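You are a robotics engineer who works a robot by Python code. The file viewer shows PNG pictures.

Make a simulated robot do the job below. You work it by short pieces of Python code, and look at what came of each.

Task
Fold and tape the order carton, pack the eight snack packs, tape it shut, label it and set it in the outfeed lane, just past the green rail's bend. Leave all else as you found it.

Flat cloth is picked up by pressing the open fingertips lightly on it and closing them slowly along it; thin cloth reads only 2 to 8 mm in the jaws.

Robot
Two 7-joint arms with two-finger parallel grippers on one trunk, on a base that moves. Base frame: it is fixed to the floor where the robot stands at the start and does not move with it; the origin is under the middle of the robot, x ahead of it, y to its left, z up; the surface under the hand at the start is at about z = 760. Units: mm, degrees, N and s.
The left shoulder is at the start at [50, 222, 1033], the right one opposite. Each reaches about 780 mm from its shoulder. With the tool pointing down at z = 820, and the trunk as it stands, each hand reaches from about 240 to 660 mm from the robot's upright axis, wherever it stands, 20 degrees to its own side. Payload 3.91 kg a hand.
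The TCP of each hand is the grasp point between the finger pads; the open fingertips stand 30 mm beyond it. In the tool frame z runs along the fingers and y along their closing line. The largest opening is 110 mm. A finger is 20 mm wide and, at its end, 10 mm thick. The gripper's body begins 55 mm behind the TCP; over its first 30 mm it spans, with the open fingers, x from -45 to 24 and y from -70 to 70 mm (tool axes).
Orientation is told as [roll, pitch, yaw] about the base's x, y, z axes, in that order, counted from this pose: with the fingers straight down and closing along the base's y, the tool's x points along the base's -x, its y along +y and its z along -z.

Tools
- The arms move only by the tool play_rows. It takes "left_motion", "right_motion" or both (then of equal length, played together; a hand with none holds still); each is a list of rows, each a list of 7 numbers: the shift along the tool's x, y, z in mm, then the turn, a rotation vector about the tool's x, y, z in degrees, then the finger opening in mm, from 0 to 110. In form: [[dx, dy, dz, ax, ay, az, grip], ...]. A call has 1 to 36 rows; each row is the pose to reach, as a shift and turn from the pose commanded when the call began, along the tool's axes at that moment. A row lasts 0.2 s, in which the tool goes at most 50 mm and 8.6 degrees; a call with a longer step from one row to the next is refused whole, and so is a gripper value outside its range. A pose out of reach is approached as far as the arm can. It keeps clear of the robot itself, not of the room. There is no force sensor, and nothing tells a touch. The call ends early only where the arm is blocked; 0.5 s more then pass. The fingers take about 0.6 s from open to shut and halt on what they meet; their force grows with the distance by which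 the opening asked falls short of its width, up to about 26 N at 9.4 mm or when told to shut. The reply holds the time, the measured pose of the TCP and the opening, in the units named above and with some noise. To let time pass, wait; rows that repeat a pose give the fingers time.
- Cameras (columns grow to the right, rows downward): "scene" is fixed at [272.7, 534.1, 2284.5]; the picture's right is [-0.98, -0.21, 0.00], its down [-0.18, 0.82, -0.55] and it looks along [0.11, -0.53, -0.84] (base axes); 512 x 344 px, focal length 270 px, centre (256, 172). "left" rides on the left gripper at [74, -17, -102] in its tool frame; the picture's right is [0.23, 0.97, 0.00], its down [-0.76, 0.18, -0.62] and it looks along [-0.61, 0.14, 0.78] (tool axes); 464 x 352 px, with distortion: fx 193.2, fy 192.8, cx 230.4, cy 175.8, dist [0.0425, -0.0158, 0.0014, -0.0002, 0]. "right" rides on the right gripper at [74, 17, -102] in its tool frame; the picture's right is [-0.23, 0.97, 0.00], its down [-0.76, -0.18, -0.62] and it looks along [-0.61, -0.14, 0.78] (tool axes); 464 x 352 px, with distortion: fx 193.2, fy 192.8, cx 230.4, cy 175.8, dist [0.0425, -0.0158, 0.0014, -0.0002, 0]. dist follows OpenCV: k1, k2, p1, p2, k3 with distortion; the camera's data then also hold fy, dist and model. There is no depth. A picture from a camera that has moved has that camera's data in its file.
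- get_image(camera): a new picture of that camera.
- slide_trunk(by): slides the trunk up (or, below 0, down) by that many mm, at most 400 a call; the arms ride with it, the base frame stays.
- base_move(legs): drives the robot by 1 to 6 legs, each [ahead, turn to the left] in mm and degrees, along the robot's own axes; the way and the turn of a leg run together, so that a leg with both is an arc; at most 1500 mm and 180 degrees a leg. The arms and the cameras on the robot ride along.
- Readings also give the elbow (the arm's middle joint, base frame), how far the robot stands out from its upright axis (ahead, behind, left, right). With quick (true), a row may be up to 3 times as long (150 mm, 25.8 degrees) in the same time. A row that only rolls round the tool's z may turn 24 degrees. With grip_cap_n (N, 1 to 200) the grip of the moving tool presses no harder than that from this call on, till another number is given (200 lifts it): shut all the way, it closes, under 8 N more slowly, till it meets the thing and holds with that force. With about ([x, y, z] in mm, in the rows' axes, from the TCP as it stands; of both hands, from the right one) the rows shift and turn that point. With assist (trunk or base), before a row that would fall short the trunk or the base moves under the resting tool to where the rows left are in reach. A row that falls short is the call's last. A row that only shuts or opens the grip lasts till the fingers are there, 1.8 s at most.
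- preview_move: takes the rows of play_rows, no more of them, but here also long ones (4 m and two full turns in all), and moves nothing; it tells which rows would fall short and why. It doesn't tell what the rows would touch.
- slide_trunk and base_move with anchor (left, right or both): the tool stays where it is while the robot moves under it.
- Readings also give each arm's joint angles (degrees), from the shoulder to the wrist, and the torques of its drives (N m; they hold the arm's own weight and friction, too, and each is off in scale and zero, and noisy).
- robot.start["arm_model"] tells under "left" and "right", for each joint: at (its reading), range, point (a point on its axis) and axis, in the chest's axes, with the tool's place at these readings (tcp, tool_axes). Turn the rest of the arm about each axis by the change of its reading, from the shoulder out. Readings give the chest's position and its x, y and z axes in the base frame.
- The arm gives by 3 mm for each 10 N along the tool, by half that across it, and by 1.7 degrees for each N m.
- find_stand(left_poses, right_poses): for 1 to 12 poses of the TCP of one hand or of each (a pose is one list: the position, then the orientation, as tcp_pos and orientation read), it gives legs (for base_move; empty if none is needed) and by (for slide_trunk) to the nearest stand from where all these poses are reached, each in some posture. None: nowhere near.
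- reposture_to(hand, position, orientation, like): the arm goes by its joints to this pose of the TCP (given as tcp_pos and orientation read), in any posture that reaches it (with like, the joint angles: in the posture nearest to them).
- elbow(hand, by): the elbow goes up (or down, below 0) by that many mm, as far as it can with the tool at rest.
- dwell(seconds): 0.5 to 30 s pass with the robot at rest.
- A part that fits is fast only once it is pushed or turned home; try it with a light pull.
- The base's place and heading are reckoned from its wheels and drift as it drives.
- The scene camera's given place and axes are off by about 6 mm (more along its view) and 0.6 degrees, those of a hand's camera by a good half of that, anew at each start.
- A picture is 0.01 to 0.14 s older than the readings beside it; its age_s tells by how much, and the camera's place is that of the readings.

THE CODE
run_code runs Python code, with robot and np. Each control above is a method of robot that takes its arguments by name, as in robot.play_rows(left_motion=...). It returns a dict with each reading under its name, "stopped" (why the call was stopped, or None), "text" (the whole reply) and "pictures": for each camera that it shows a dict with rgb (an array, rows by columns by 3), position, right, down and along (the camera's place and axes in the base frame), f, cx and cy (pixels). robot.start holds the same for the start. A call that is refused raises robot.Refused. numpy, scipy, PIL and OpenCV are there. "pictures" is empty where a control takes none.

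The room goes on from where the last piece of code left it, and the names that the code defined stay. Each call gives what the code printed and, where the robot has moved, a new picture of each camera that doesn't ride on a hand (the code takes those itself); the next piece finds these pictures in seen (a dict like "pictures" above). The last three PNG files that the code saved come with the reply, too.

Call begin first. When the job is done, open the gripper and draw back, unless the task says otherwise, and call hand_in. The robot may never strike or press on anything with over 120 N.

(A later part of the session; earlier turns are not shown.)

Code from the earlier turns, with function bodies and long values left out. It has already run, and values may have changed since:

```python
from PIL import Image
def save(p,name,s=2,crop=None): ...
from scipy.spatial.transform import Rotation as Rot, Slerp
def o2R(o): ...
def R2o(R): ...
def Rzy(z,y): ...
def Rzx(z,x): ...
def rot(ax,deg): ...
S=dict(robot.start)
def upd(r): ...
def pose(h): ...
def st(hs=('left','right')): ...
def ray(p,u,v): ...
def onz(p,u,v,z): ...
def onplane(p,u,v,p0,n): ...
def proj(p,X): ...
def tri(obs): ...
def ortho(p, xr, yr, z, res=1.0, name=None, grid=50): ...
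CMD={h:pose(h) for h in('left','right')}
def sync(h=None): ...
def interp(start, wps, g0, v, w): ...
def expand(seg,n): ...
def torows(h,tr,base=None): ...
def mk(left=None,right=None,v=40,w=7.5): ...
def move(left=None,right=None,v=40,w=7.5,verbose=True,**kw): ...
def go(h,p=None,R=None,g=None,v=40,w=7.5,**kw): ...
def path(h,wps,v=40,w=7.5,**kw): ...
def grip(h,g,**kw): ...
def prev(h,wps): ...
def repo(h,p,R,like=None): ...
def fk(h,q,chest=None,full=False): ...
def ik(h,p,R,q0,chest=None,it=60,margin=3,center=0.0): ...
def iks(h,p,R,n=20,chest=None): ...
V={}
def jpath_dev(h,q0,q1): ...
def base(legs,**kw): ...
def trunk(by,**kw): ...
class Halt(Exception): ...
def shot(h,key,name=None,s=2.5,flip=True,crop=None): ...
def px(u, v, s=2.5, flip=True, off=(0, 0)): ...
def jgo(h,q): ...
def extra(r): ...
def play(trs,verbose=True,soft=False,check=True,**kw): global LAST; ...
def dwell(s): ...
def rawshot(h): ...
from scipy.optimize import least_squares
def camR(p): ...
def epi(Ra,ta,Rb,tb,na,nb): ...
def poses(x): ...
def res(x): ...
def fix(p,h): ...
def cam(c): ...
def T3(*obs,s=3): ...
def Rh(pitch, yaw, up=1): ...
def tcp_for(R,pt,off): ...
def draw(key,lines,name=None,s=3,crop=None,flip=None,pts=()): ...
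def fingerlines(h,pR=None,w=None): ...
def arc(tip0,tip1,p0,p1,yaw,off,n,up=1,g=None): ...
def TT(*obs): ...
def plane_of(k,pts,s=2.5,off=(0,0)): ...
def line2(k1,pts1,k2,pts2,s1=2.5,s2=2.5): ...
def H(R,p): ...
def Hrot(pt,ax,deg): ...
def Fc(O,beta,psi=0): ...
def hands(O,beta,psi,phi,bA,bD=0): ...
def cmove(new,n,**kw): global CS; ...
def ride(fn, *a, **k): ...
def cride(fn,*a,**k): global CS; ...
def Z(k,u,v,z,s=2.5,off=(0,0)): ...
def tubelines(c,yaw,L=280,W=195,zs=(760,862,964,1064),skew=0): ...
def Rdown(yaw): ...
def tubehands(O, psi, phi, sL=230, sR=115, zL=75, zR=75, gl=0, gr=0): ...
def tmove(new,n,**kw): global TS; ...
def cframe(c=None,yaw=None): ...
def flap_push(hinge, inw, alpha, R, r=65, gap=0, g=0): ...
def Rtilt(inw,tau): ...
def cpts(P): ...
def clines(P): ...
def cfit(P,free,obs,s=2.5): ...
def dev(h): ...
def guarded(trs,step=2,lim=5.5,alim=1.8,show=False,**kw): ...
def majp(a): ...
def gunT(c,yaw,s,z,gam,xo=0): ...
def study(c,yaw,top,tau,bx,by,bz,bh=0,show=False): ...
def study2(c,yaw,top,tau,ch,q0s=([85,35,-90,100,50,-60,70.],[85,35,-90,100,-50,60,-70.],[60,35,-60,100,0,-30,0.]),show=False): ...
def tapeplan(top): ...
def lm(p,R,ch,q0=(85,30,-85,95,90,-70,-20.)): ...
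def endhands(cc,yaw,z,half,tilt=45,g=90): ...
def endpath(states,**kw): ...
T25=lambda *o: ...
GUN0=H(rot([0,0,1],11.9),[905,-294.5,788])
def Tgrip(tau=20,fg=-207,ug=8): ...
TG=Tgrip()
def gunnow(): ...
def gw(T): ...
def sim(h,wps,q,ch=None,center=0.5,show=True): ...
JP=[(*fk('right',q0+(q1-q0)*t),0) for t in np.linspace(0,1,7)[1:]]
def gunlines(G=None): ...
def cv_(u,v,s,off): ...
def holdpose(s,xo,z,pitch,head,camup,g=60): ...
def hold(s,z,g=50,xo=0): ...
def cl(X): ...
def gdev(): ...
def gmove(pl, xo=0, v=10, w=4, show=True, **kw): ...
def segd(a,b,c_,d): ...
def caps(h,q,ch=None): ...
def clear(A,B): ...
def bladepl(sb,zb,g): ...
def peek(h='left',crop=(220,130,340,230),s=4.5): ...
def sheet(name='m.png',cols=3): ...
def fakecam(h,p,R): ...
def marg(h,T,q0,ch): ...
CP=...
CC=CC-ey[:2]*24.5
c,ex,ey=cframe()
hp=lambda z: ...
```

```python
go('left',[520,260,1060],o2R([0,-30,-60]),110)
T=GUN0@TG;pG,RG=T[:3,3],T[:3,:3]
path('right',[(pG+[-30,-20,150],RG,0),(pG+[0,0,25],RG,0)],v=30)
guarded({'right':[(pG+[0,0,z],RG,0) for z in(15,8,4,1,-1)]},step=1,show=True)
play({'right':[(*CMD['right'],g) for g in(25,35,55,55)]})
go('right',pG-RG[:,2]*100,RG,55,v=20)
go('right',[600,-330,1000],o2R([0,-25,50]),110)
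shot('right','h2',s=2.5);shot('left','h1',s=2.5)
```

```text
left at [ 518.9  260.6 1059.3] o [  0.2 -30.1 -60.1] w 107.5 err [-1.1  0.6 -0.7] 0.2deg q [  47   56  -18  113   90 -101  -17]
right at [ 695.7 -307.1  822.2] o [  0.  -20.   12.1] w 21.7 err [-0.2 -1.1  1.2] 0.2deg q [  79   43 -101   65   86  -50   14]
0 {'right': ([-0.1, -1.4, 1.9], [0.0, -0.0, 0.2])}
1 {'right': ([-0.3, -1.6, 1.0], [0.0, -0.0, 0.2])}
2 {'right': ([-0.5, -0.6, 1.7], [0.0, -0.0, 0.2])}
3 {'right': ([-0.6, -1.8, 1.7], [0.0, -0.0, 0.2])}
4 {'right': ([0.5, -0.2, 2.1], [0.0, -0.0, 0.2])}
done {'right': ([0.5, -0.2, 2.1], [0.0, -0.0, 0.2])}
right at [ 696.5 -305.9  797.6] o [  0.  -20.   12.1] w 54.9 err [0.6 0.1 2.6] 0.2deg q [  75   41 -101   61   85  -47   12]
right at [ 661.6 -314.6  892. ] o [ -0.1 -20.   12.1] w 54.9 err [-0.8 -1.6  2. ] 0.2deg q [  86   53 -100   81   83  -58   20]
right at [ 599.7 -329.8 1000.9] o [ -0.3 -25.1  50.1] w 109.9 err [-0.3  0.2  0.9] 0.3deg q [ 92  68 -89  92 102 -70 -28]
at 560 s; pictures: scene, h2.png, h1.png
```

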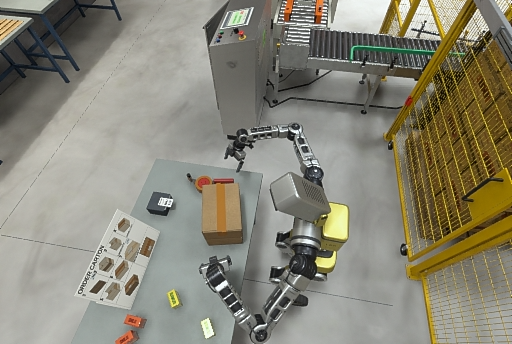

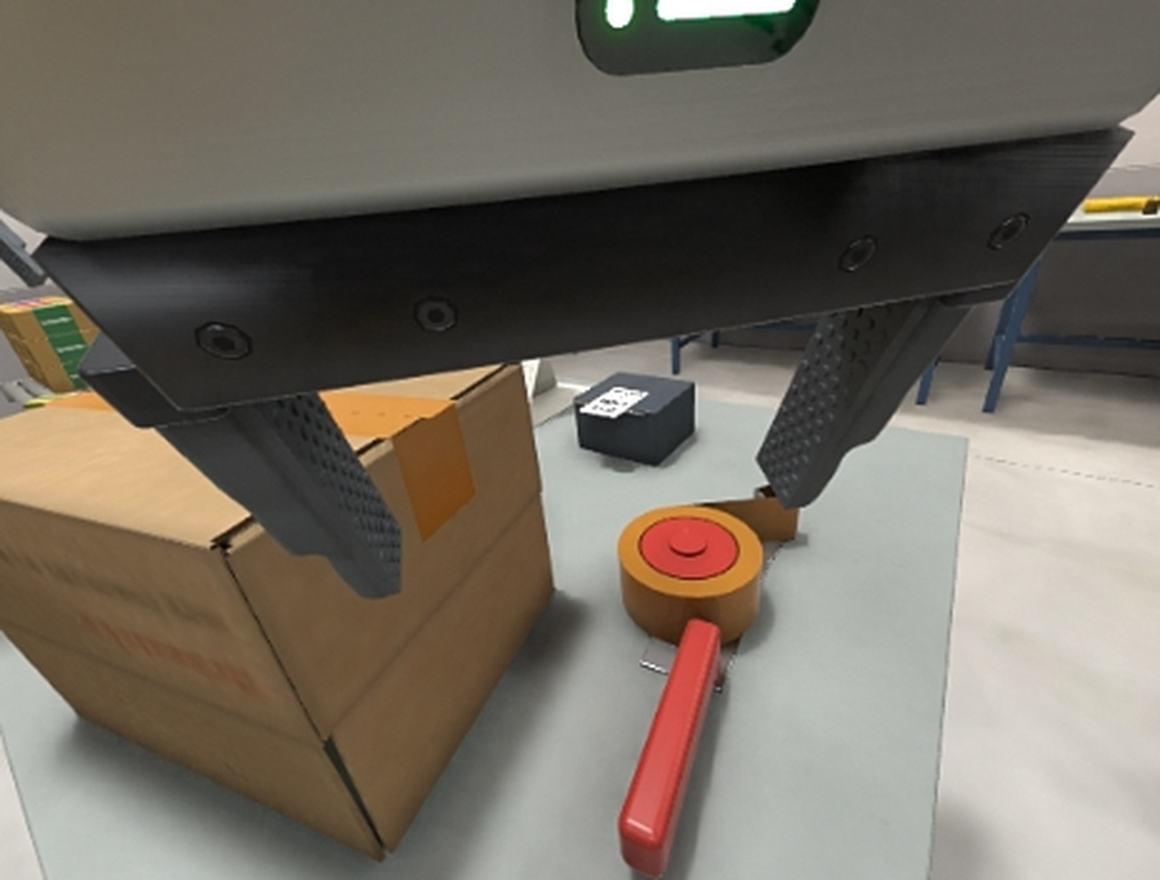

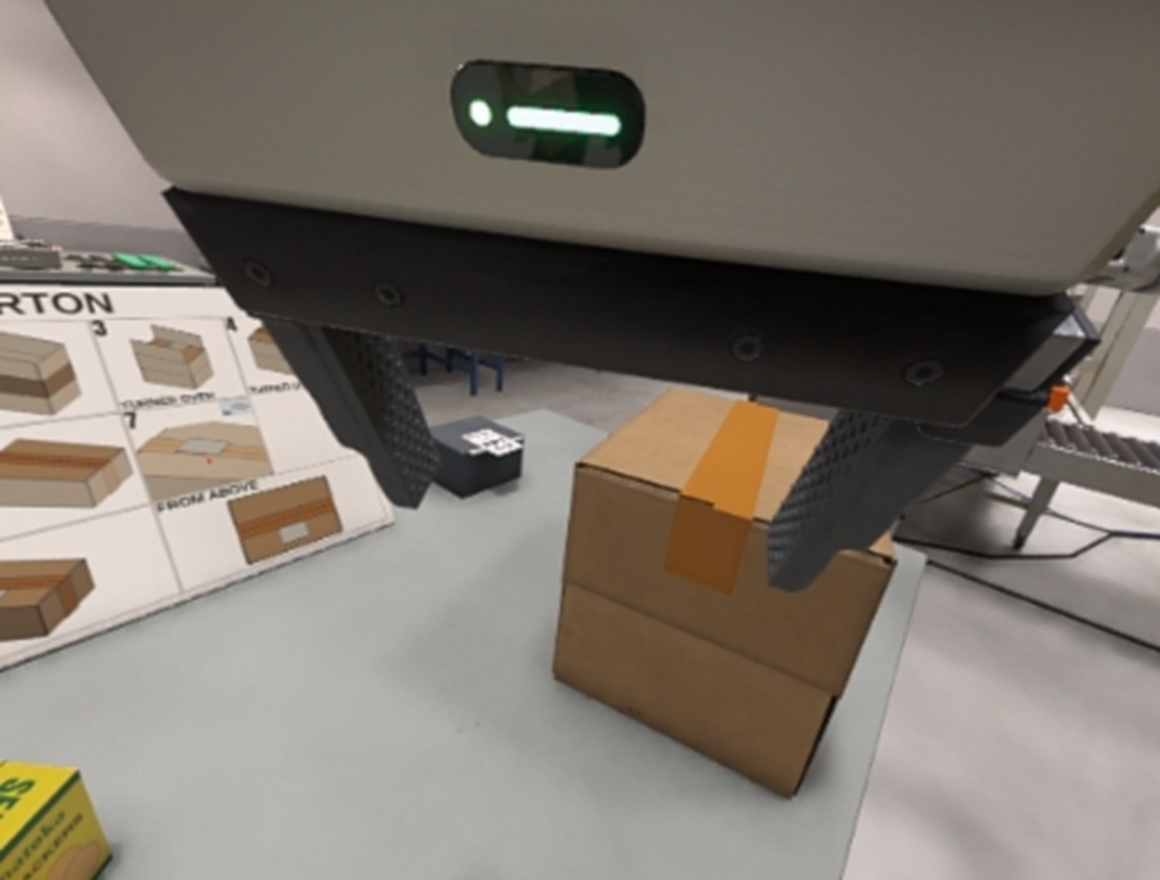

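```python
import inspect
st()
print(CP)
print(S.keys())
```

```text
left [519.1, 260.6, 1059.6] [0.3, -29.9, -60.2] w 107.5 q [45.9, 56.6, -17.6, 113.6, 90.0, -99.8, -17.4]
right [599.7, -329.8, 1000.9] [-0.3, -25.1, 50.1] w 109.9 q [92.4, 68.5, -89.3, 92.0, 102.3, -70.3, -28.0]
{'cx': np.float64(587.0829170980483), 'cy': np.float64(-31.24668210897099), 'yaw': np.float64(16.94635006225591), 'skew': np.float64(-2.443758122053187), 'L': 283, 'W': 202, 'F': 100, 'H': 100, 'z0': 760, 'zc': 963, 'al': np.float64(94.85290110214468), 'ar': np.float64(95.72113327265059), 'af': 90, 'an': 90}
dict_keys(['stopped', 'text', 't', 'left_tcp_pos', 'left_orientation', 'left_width', 'left_joint angles', 'left_joint torques', 'left_elbow', 'right_tcp_pos', 'right_orientation', 'right_width', 'right_joint angles', 'right_joint torques', 'right_elbow', 'trunk travel left (down, up)', 'robot x, y, heading', 'stands out', 'chest position', 'chest axes', 'pictures', 'arm_model', "left joints allow a turn about the tool's z of", "right joints allow a turn about the tool's z of", 'left hand out of reach, approached as far as the arm can', 'right hand out of reach, approached as far as the arm can', 'stopped in row 9 (right hand)'])
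at 560 s; pictures: none, as the robot has not moved
```

```python
shot('left','a1');shot('right','a2')
V['sc']=cam('scene');Image.fromarray(V['sc']['rgb'].astype('uint8')).resize((1536,1032),Image.LANCZOS).save('sc.png')
```

```text
at 560 s; pictures: a1.png, a2.png, sc.png
```

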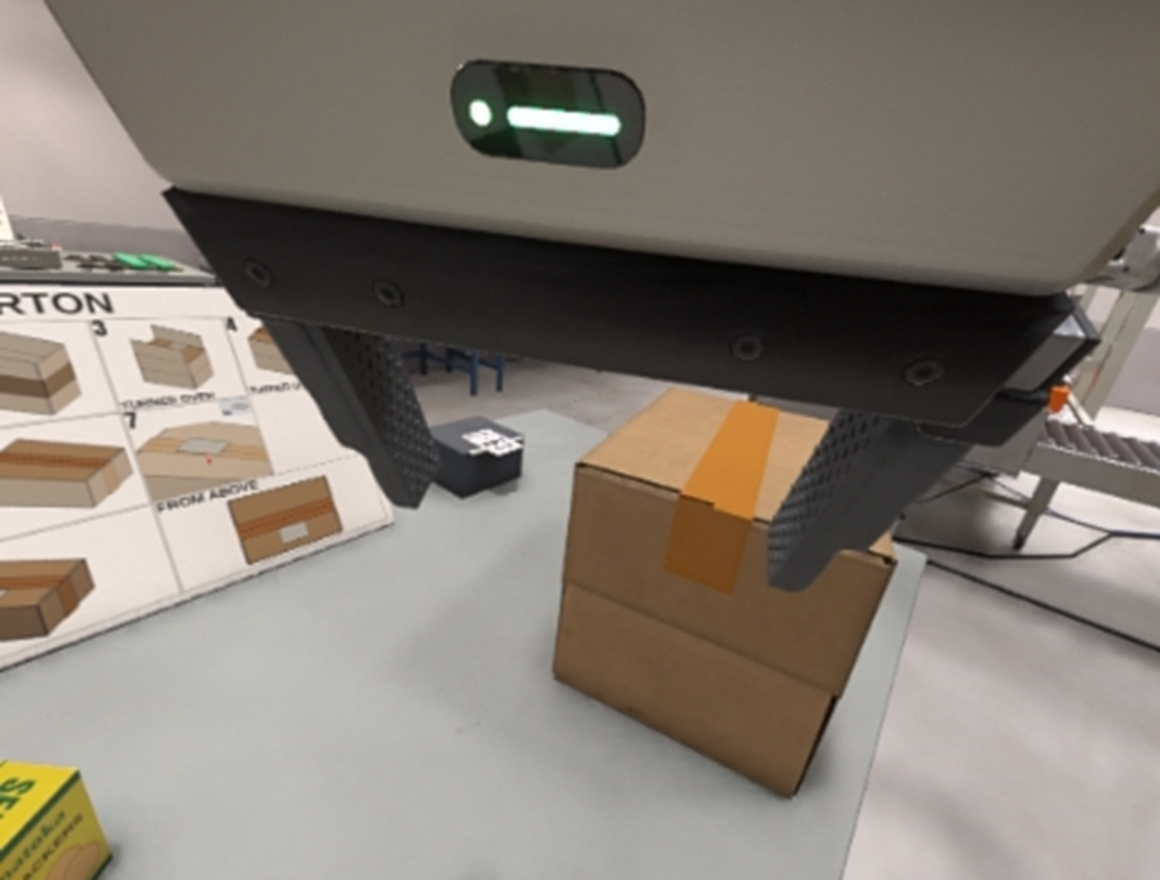

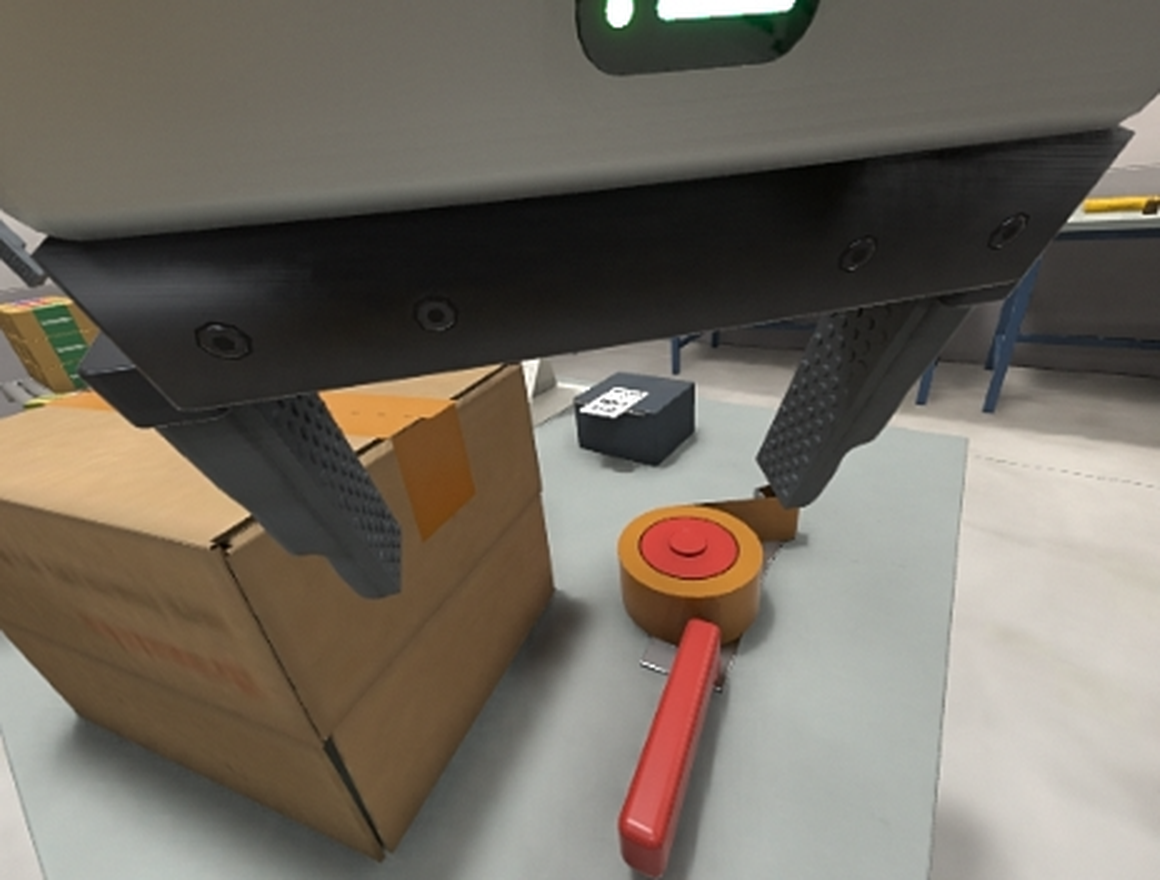

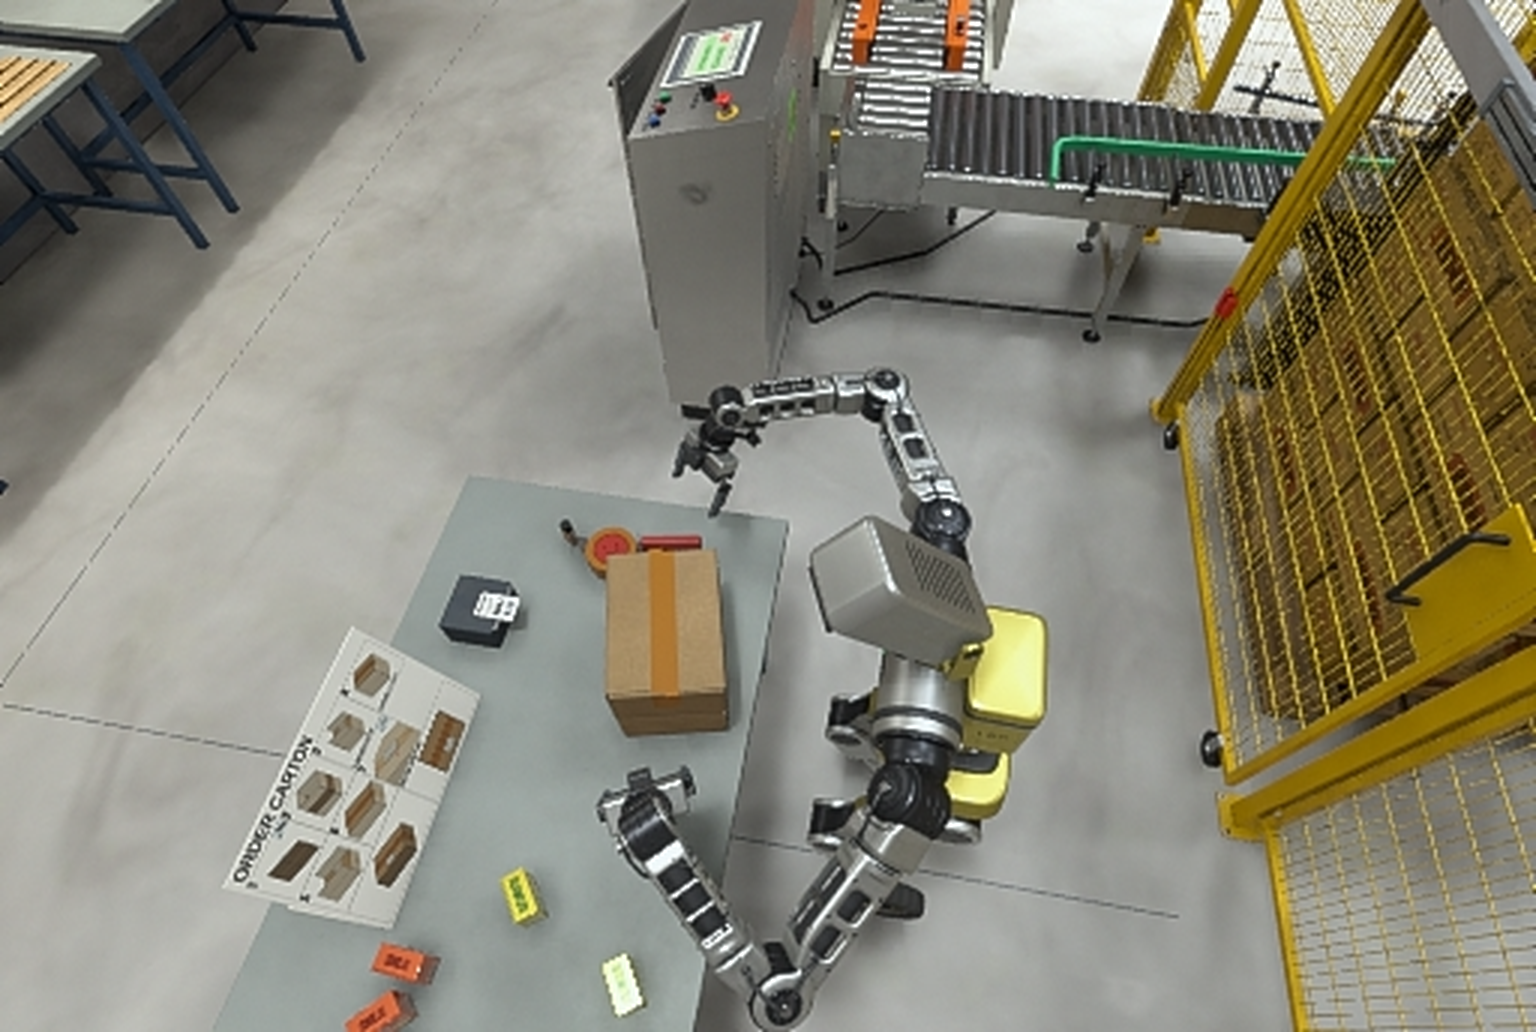

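```python
CP['skew']=0
CP=cfit(CP,['cx','cy','yaw','skew'],[('a2','low_nr',326,738),('a2','foot_nr',386,855),('a2','foot_fr',553,590),('a2','low_fr',542,492),('a2','mh_fr',519,365),('a2','mh_nr',218,546),('a1','mh_fl',577,464),('a1','low_fl',564,582),('a1','foot_fl',555,677),('a1','low_nl',839,697),('a1','foot_nl',793,797)])
CC=np.array([CP['cx'],CP['cy']]);CY=CP['yaw'];c,ex,ey=cframe()
def fliph(pv,yaw,th,half,tilt=50,g=60):
    # both hands on the end walls, turned by th about the long axis through pv (th>0: wrists go away from the robot)
    l,r=endhands(pv[:2],yaw,pv[2],half,tilt,g);ey_=rot([0,0,1],yaw)[:,1];Q=rot(ey_,th);pv=np.array(pv,float)
    return [(pv+Q@(p-pv),Q@R,g_) for p,R,g_ in (l,r)]
pv=np.r_[CC,908]
seq=[(pv+[0,0,0],CY,-55,175),(pv,CY,-55,141),(pv+[0,0,70],CY,-55,141)]+[(pv+np.array([-30*t,130*t,70]),CY*(1-t),-55+90*t,141) for t in (0.25,0.5,0.75,1)]+[(np.array([565,75,861]),0,35,141),(np.array([565,75,861]),0,35,175)]
for i,h in enumerate(('left','right')):
    print(h);sim(h,[fliph(*s_)[i] for s_ in seq],S[h+'_joint angles'])
```

```text
{'cx': 595.8, 'cy': -53.0, 'yaw': 17.1, 'skew': -2.2} res [1.2 1.7 1.5 1.1 1.  1.3 0.7 0.9 1.2 0.9 2.7]
left
[527. 139. 914.] [  2.  47. -26. 127.  35. -33. -53.] elb [171. 434. 943.] 17
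[537. 106. 914.] [  7.  40. -30. 125.  29. -38. -51.] elb [191. 406. 921.] 19
[537. 106. 984.] [ 16.  42. -28. 133.  34. -50. -46.] elb [225. 415. 938.] 11
[545. 144. 987.] [ 27.  52. -27. 123.  71. -55. -48.] elb [247. 453. 991.] 21
[554. 179. 989.] [ 38.  53. -29. 107.  97. -71. -52.] elb [ 274.  455. 1014.] 37
[563. 214. 989.] [ 49.  49. -36.  86. 111. -90. -52.] elb [ 312.  440. 1031.] 25
[572. 247. 987.] [  61.   41.  -45.   59.  118. -111.  -50.] elb [ 356.  409. 1052.] 4
[571. 245. 870.] [  54.   35.  -48.   46.  111. -106.  -67.] elb [ 356.  384. 1016.] 9
[571. 279. 870.] [  56.   36.  -48.   39.  109. -110.  -72.] elb [ 360.  386. 1025.] 5
right
[ 647. -250.  914.] [  53.   52.  -61.   64.  141.  -62. -152.] elb [ 313. -443. 1042.] 20
[ 637. -218.  914.] [  44.   49.  -47.   72.  129.  -60. -144.] elb [ 301. -435. 1014.] 28
[ 637. -218.  984.] [  45.   50.  -38.   79.  121.  -65. -131.] elb [ 303. -440. 1022.] 41
[ 620. -187.  987.] [ 52.  49. -43.  84. 112. -70. -99.] elb [ 320. -435. 1038.] 45
[ 604. -156.  989.] [ 59.  44. -49.  82. 110. -79. -75.] elb [ 347. -416. 1048.] 36
[ 588. -124.  989.] [ 63.  38. -52.  77. 113. -87. -54.] elb [ 371. -390. 1051.] 28
[572. -93. 987.] [ 63.  32. -54.  71. 119. -93. -36.] elb [ 385. -363. 1043.] 22
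[571. -95. 870.] [ 53.  27. -55.  60. 112. -90. -51.] elb [ 372. -341.  999.] 25
[ 571. -129.  870.] [ 52.  30. -52.  59. 112. -93. -54.] elb [ 366. -355. 1000.] 22
at 560 s; pictures: none, as the robot has not moved
```

```python
sync()
a=fliph(pv+[0,0,50],CY,-58,195);b=fliph(pv,CY,-58,165)
move(left=[a[0],b[0]],right=[a[1],b[1]])
shot('left','a1');shot('right','a2')
draw('a1',clines(CP),'a1.png',s=2.5);draw('a2',clines(CP),'a2.png',s=2.5);
```

```text
left at [531.1 129.5 914.3] o [  68.3  -24.1 -118. ] w 60.2 err [1.2 0.2 0.5] 0.3deg q [  1  42 -24 127  33 -34 -58]
right at [ 642.9 -240.8  913.8] o [-68.1 -24.3 152.6] w 59.9 err [-1.1 -0.  -0. ] 0.4deg q [  46   50  -50   68  136  -62 -151]
at 563 s; pictures: scene, a1.png, a2.png
```

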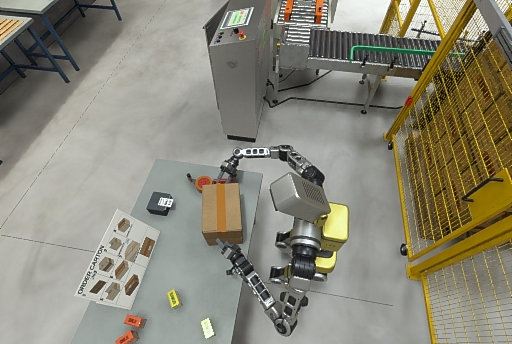

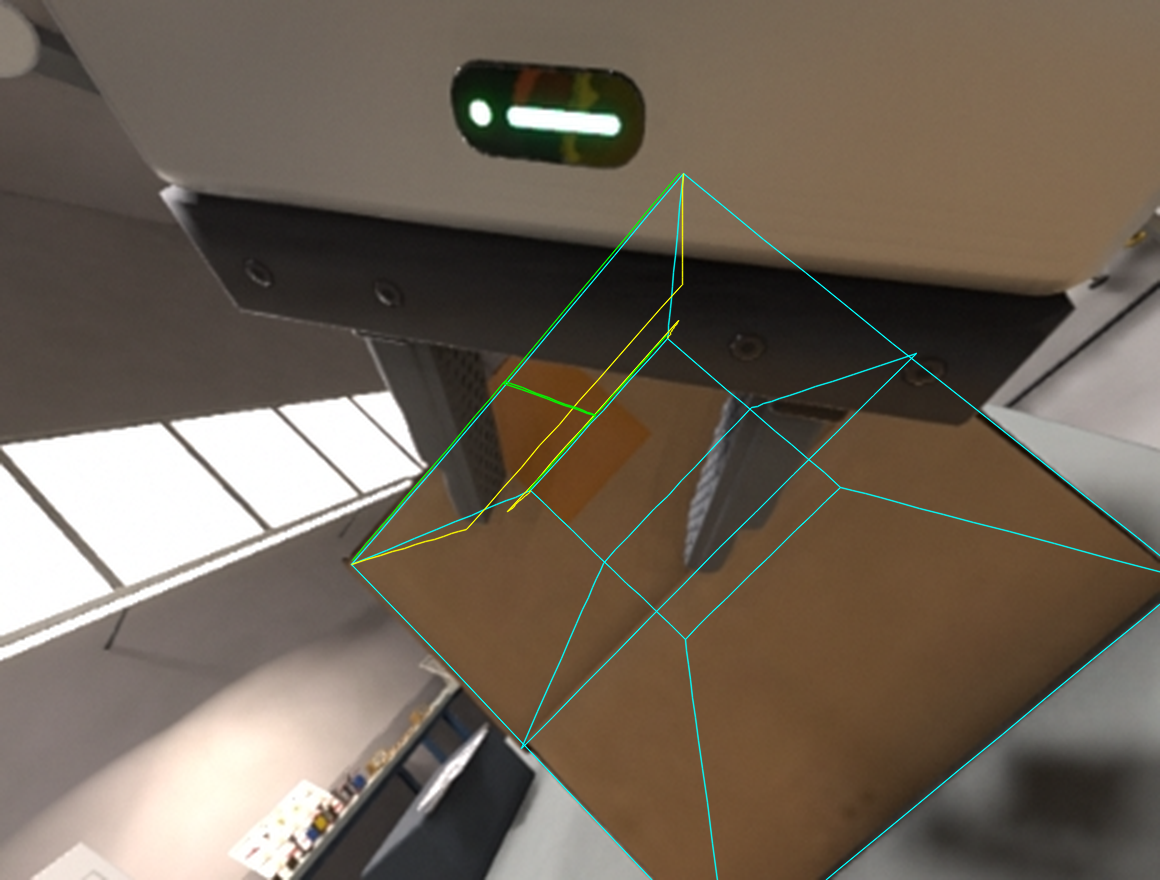

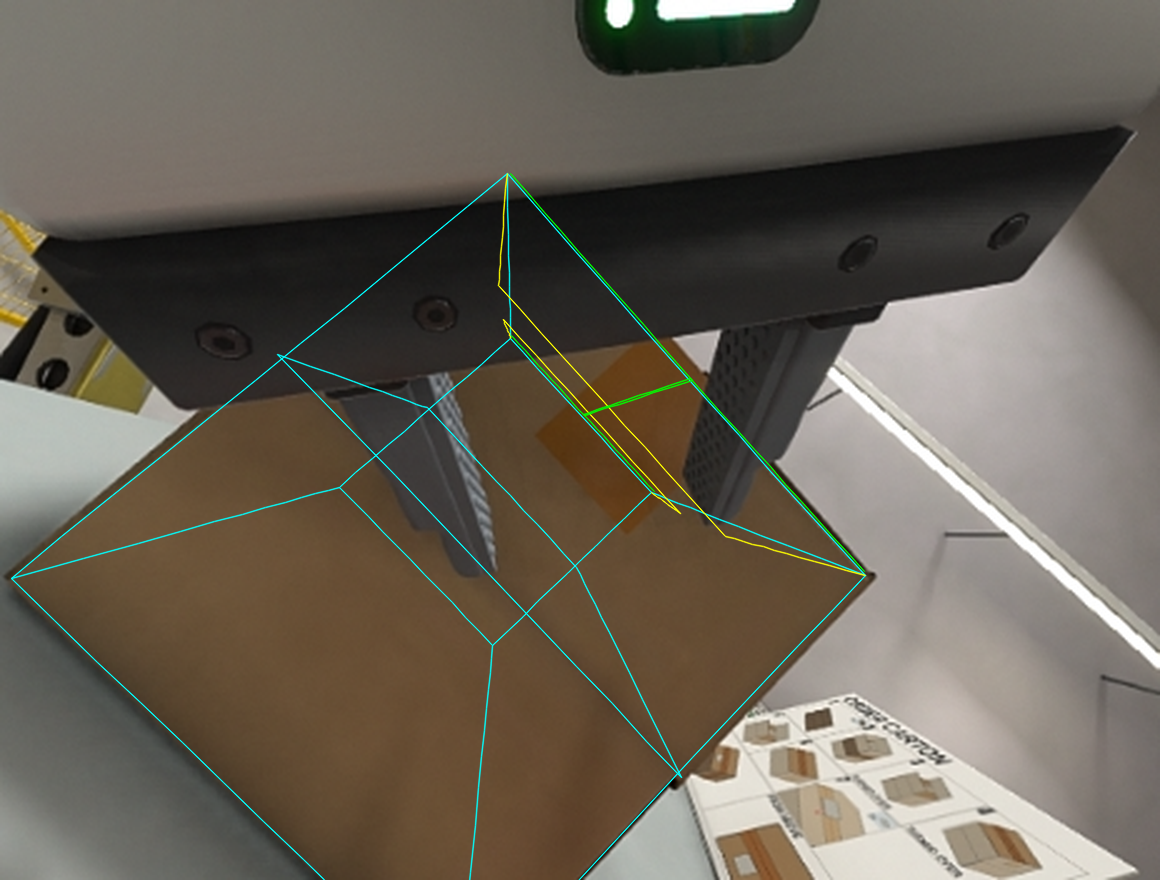

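```python
def flipgo(states,v=40,w=7.5,**kw):
    L=[];Rr=[]
    for s_ in states:
        l,r=fliph(*s_);L.append(l);Rr.append(r)
    return move(left=L,right=Rr,v=v,w=w,verbose=False,**kw)
def devs(ey_=None):
    ey_=ey if ey_ is None else ey_
    return {h:(round(float(dev(h)[0]@ey_),1),dev(h)[0].round(1).tolist(),dev(h)[1].round(1).tolist()) for h in CMD}
for hf in (150,146,143,140.5):
    flipgo([(pv,CY,-58,hf)],v=10);print(hf,devs())
flipgo([(pv+[0,0,65],CY,-58,140.5)],v=15);print(devs())
shot('left','a1');shot('right','a2')
```

```text
150 {'left': (-0.3, [1.4, 0.1, 1.5], [-0.3, 0.3, 0.1]), 'right': (-0.9, [-1.0, -1.3, 0.6], [0.1, 0.4, 0.1])}
146 {'left': (-0.8, [0.1, -0.7, 0.3], [-0.3, 0.3, 0.0]), 'right': (0.8, [-1.0, 0.5, -0.1], [0.1, 0.3, 0.1])}
143 {'left': (1.3, [0.7, 1.5, 1.9], [-0.3, 0.3, 0.0]), 'right': (-2.6, [-0.3, -2.8, 1.4], [0.1, 0.4, -0.1])}
140.5 {'left': (3.3, [0.1, 3.5, 2.0], [0.3, 0.3, 0.1]), 'right': (-3.8, [0.3, -3.9, 0.8], [0.2, 0.4, -0.5])}
{'left': (3.8, [1.1, 4.3, -0.7], [0.4, 0.5, 0.1]), 'right': (-4.2, [1.0, -4.1, 0.9], [-0.0, 0.4, -0.5])}
at 567 s; pictures: scene, a1.png, a2.png
```

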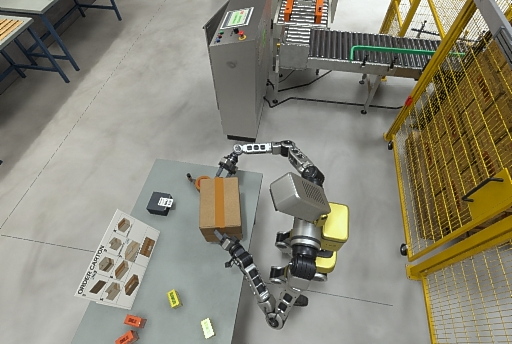

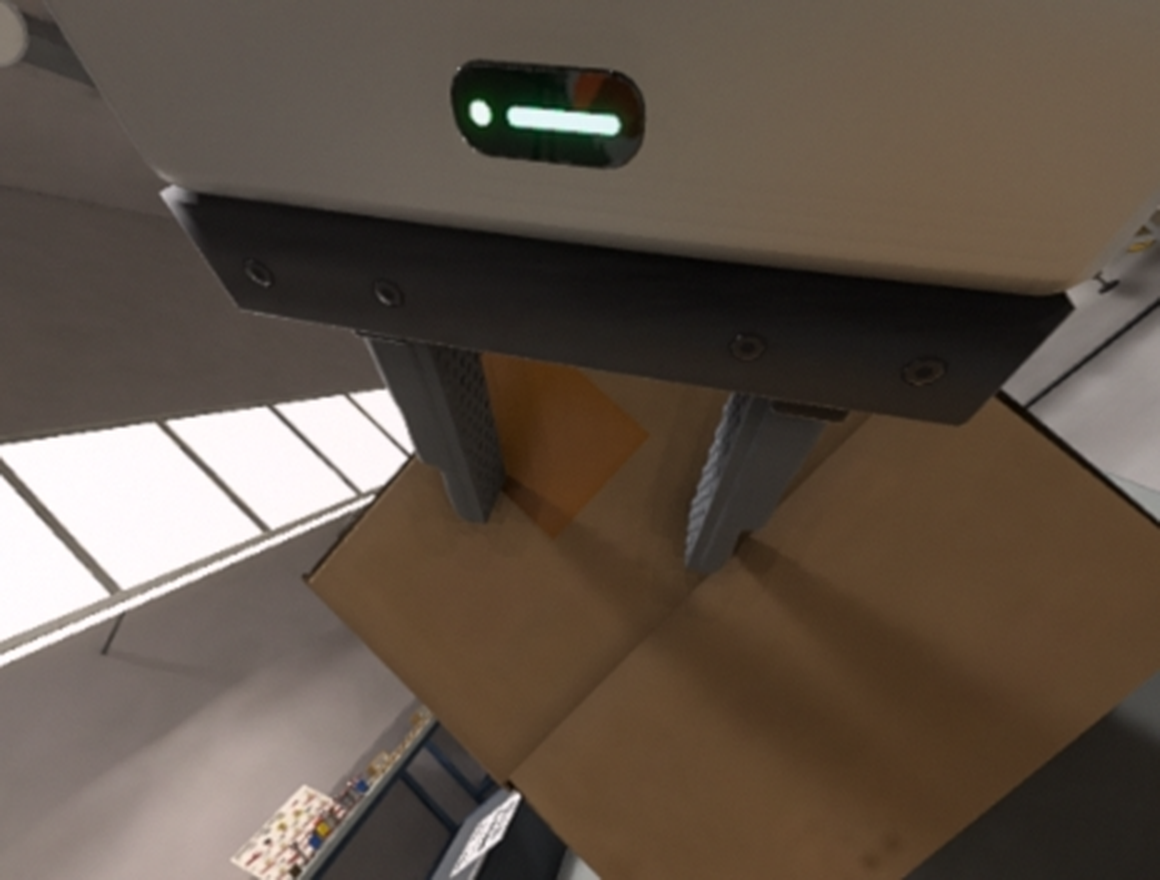

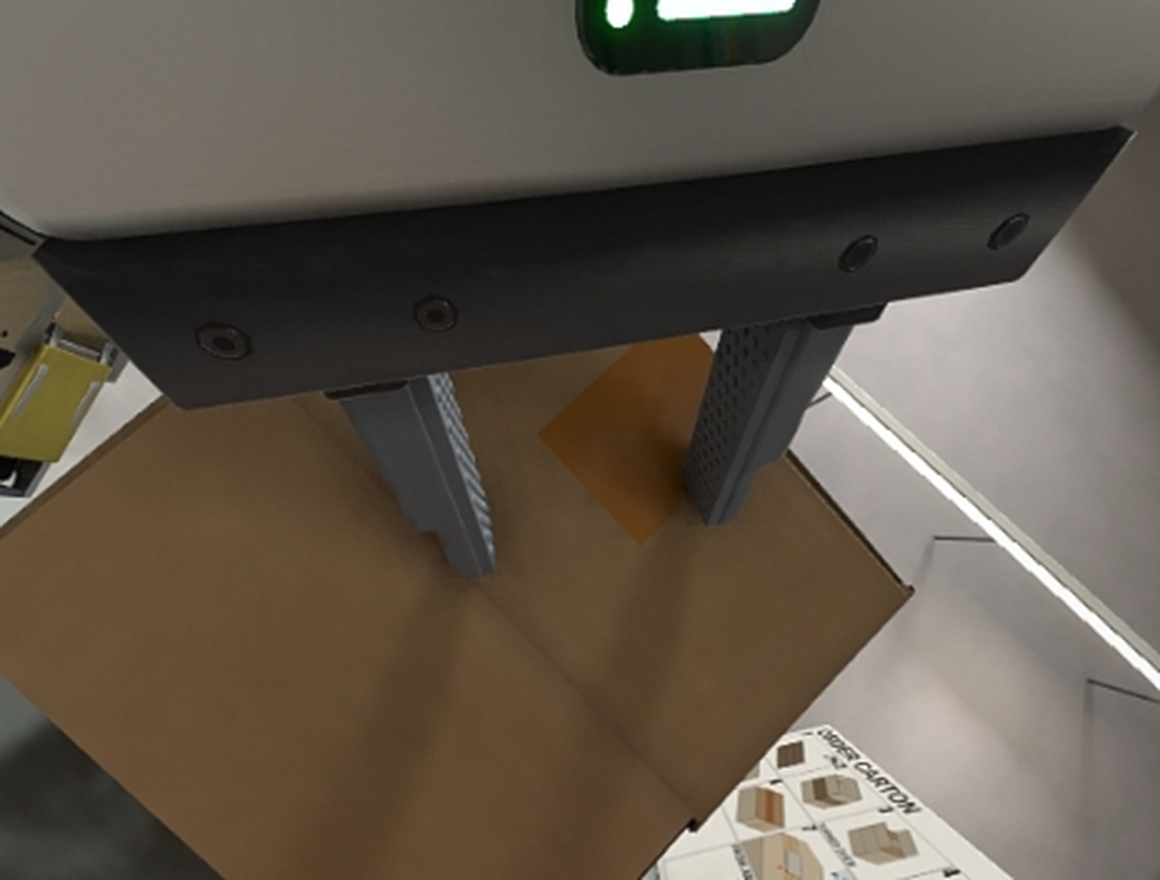

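```python
p0=pv+[0,0,65];p1=np.array([590,20,960.]);y1=3
seq=[(p0+(p1-p0)*t,CY+(y1-CY)*t,-58+90*t,140.5) for t in np.linspace(0,1,25)[1:]]
flipgo(seq[:12],v=20,w=5);print(devs())
flipgo(seq[12:],v=20,w=5);print(devs());st()
shot('left','a1');shot('right','a2')
```

```text
{'left': (1.9, [0.6, 2.2, 0.3], [0.3, 0.0, -0.3]), 'right': (-5.6, [1.9, -5.2, 0.0], [-0.1, 0.2, -0.5])}
{'left': (2.2, [-0.4, 2.2, 1.8], [-0.2, 0.3, -0.1]), 'right': (-5.0, [0.6, -5.0, -0.9], [-0.3, 0.5, -0.1])}
left [586.6, 191.4, 971.1] [-44.6, -40.5, -54.6] w 60.6 q [54.5, 32.5, -32.5, 63.6, 105.9, -107.2, -44.4]
right [605.3, -153.6, 968.4] [44.5, -40.0, 60.4] w 60.0 q [74.5, 33.5, -73.8, 53.7, 131.5, -96.1, -56.2]
at 573 s; pictures: scene, a1.png, a2.png
```

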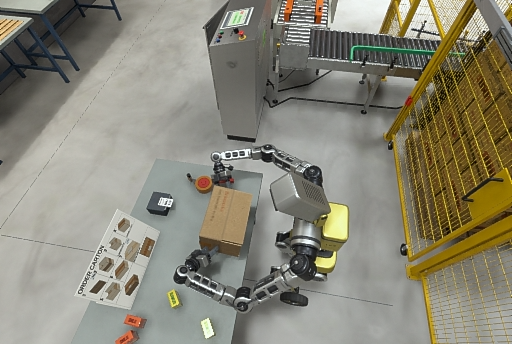

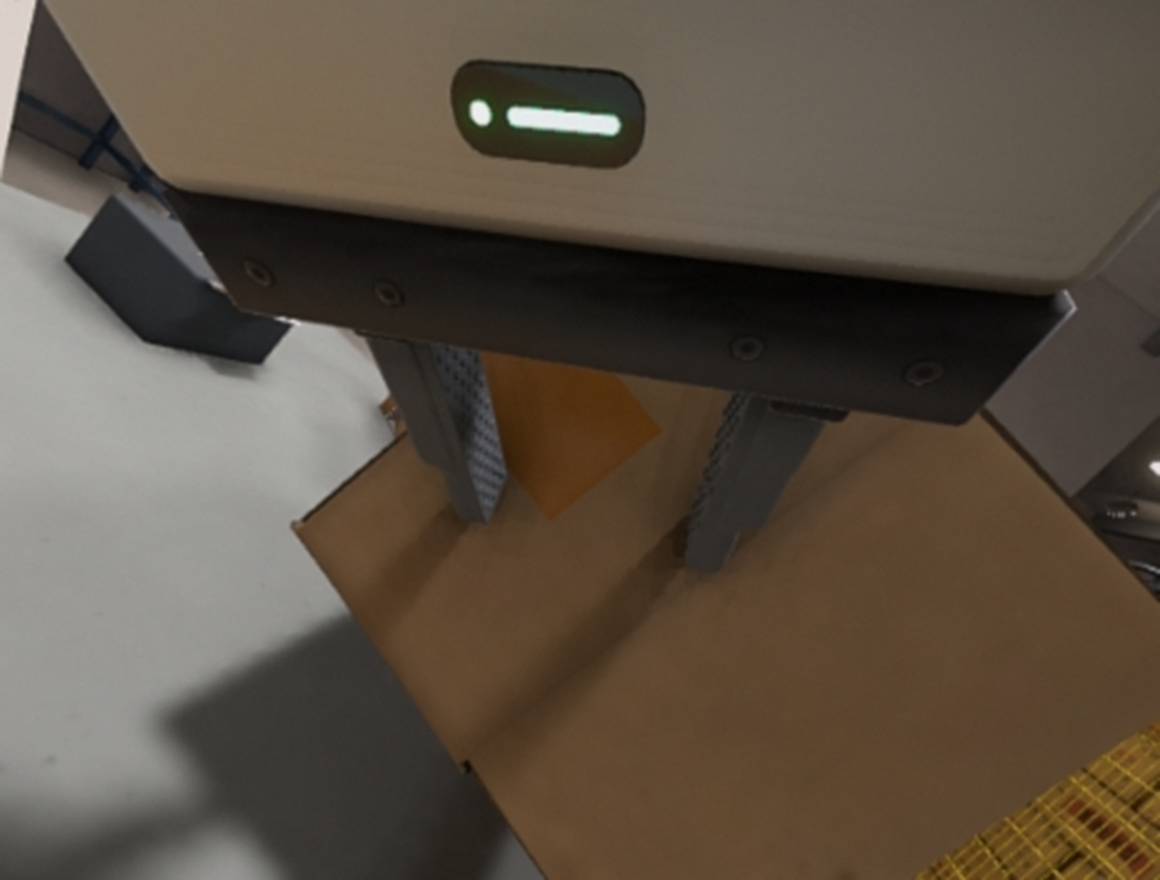

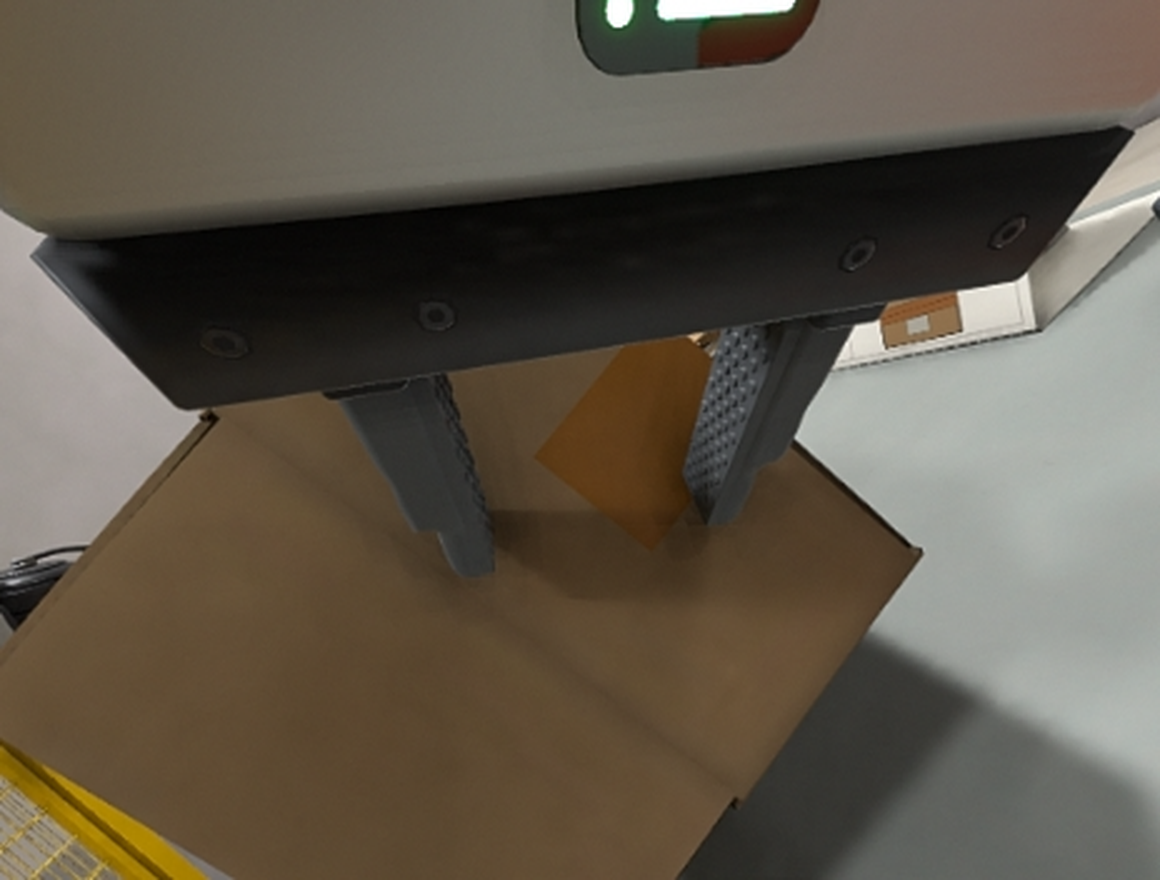

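```python
P0=dict(CP,cx=0,cy=0,yaw=0);B={k:v-[0,0,908] for k,v in cpts(P0).items()}
def fit6(obs,R0,t0,Bm=None,s=2.5):
    Bm=B if Bm is None else Bm
    def res(x):
        R=Rot.from_rotvec(x[:3]).as_matrix()@R0
        return np.concatenate([proj(V[k],R@Bm[n]+t0+x[3:])[0]-np.array(px(u,v,s,'dist' in V[k])) for k,n,u,v in obs])
    so=least_squares(res,np.zeros(6));R=Rot.from_rotvec(so.x[:3]).as_matrix()@R0
    print('drot',np.degrees(so.x[:3]).round(1),'dt',so.x[3:].round(1),'res',np.abs(so.fun).reshape(-1,2).max(1).round(1));return R,t0+so.x[3:]
R0=rot([0,0,1],3)@rot([0,1,0],90)
Rc,tc=fit6([('a1','mh_fl',303,526),('a1','low_fl',468,765),('a2','mh_fr',917,550),('a2','low_fr',737,803),('a2','low_nr',212,417)],R0,p1)
for n in ('mh_fl','mh_fr','low_fl','low_fr','foot_fl','foot_fr'): print(n,(Rc@B[n]+tc).round(1))
```

```text
drot [ 2.5 -8.3 -1. ] dt [-1.6 -0.2  1.1] res [1.3 1.4 2.3 2.  1.3]
mh_fl [654.1 160.3 876.1]
mh_fr [ 664.4 -116.3  865.8]
low_fl [553.4 160.1 859.9]
low_fr [ 563.9 -122.5  849.3]
foot_fl [451.2 156.9 846.8]
foot_fr [ 461.7 -125.7  836.3]
at 573 s; pictures: none, as the robot has not moved
```

```python
p2=np.array([590,20,890.])
flipgo([(p2,3,33,140.5)],v=20);print(devs())
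for z,th in ((878,34),(870,35),(865,35)):
    flipgo([(np.array([590,20,z]),3,th,140.5)],v=6);print(z,devs())
flipgo([(np.array([590,20,865.]),3,35,146)],v=2);flipgo([(np.array([590,20,865.]),3,35,175)],v=15)
flipgo([(np.array([590,20,870.]),3,th,180) for th in np.arange(30,-59,-11)],v=30)
st();shot('left','a1');shot('right','a2')
```

```text
{'left': (3.2, [0.8, 3.6, 1.1], [-73.5, -3.3, 51.7]), 'right': (-4.4, [-0.2, -4.7, -0.5], [76.8, 3.7, -46.3])}
878 {'left': (1.9, [0.4, 2.2, 1.3], [-72.7, -3.2, 53.0]), 'right': (-4.3, [0.0, -4.5, -0.3], [75.8, 3.7, -47.9])}
870 {'left': (3.6, [0.8, 4.0, 0.3], [-71.9, -3.2, 54.1]), 'right': (-3.9, [-1.5, -4.5, 0.4], [75.3, 3.6, -49.4])}
865 {'left': (3.2, [0.2, 3.4, 0.5], [-71.9, -3.3, 54.0]), 'right': (-3.8, [0.1, -3.9, 0.8], [75.1, 3.6, -49.5])}
left [570.0, 227.1, 876.8] [67.8, -24.2, -132.3] w 60.1 q [2.8, 41.2, -7.6, 100.7, 96.5, -46.2, -124.2]
right [590.7, -189.7, 877.2] [-68.0, -24.1, 138.3] w 59.7 q [29.0, 57.6, -49.2, 95.4, 128.9, -28.3, -140.8]
at 582 s; pictures: scene, a1.png, a2.png
```

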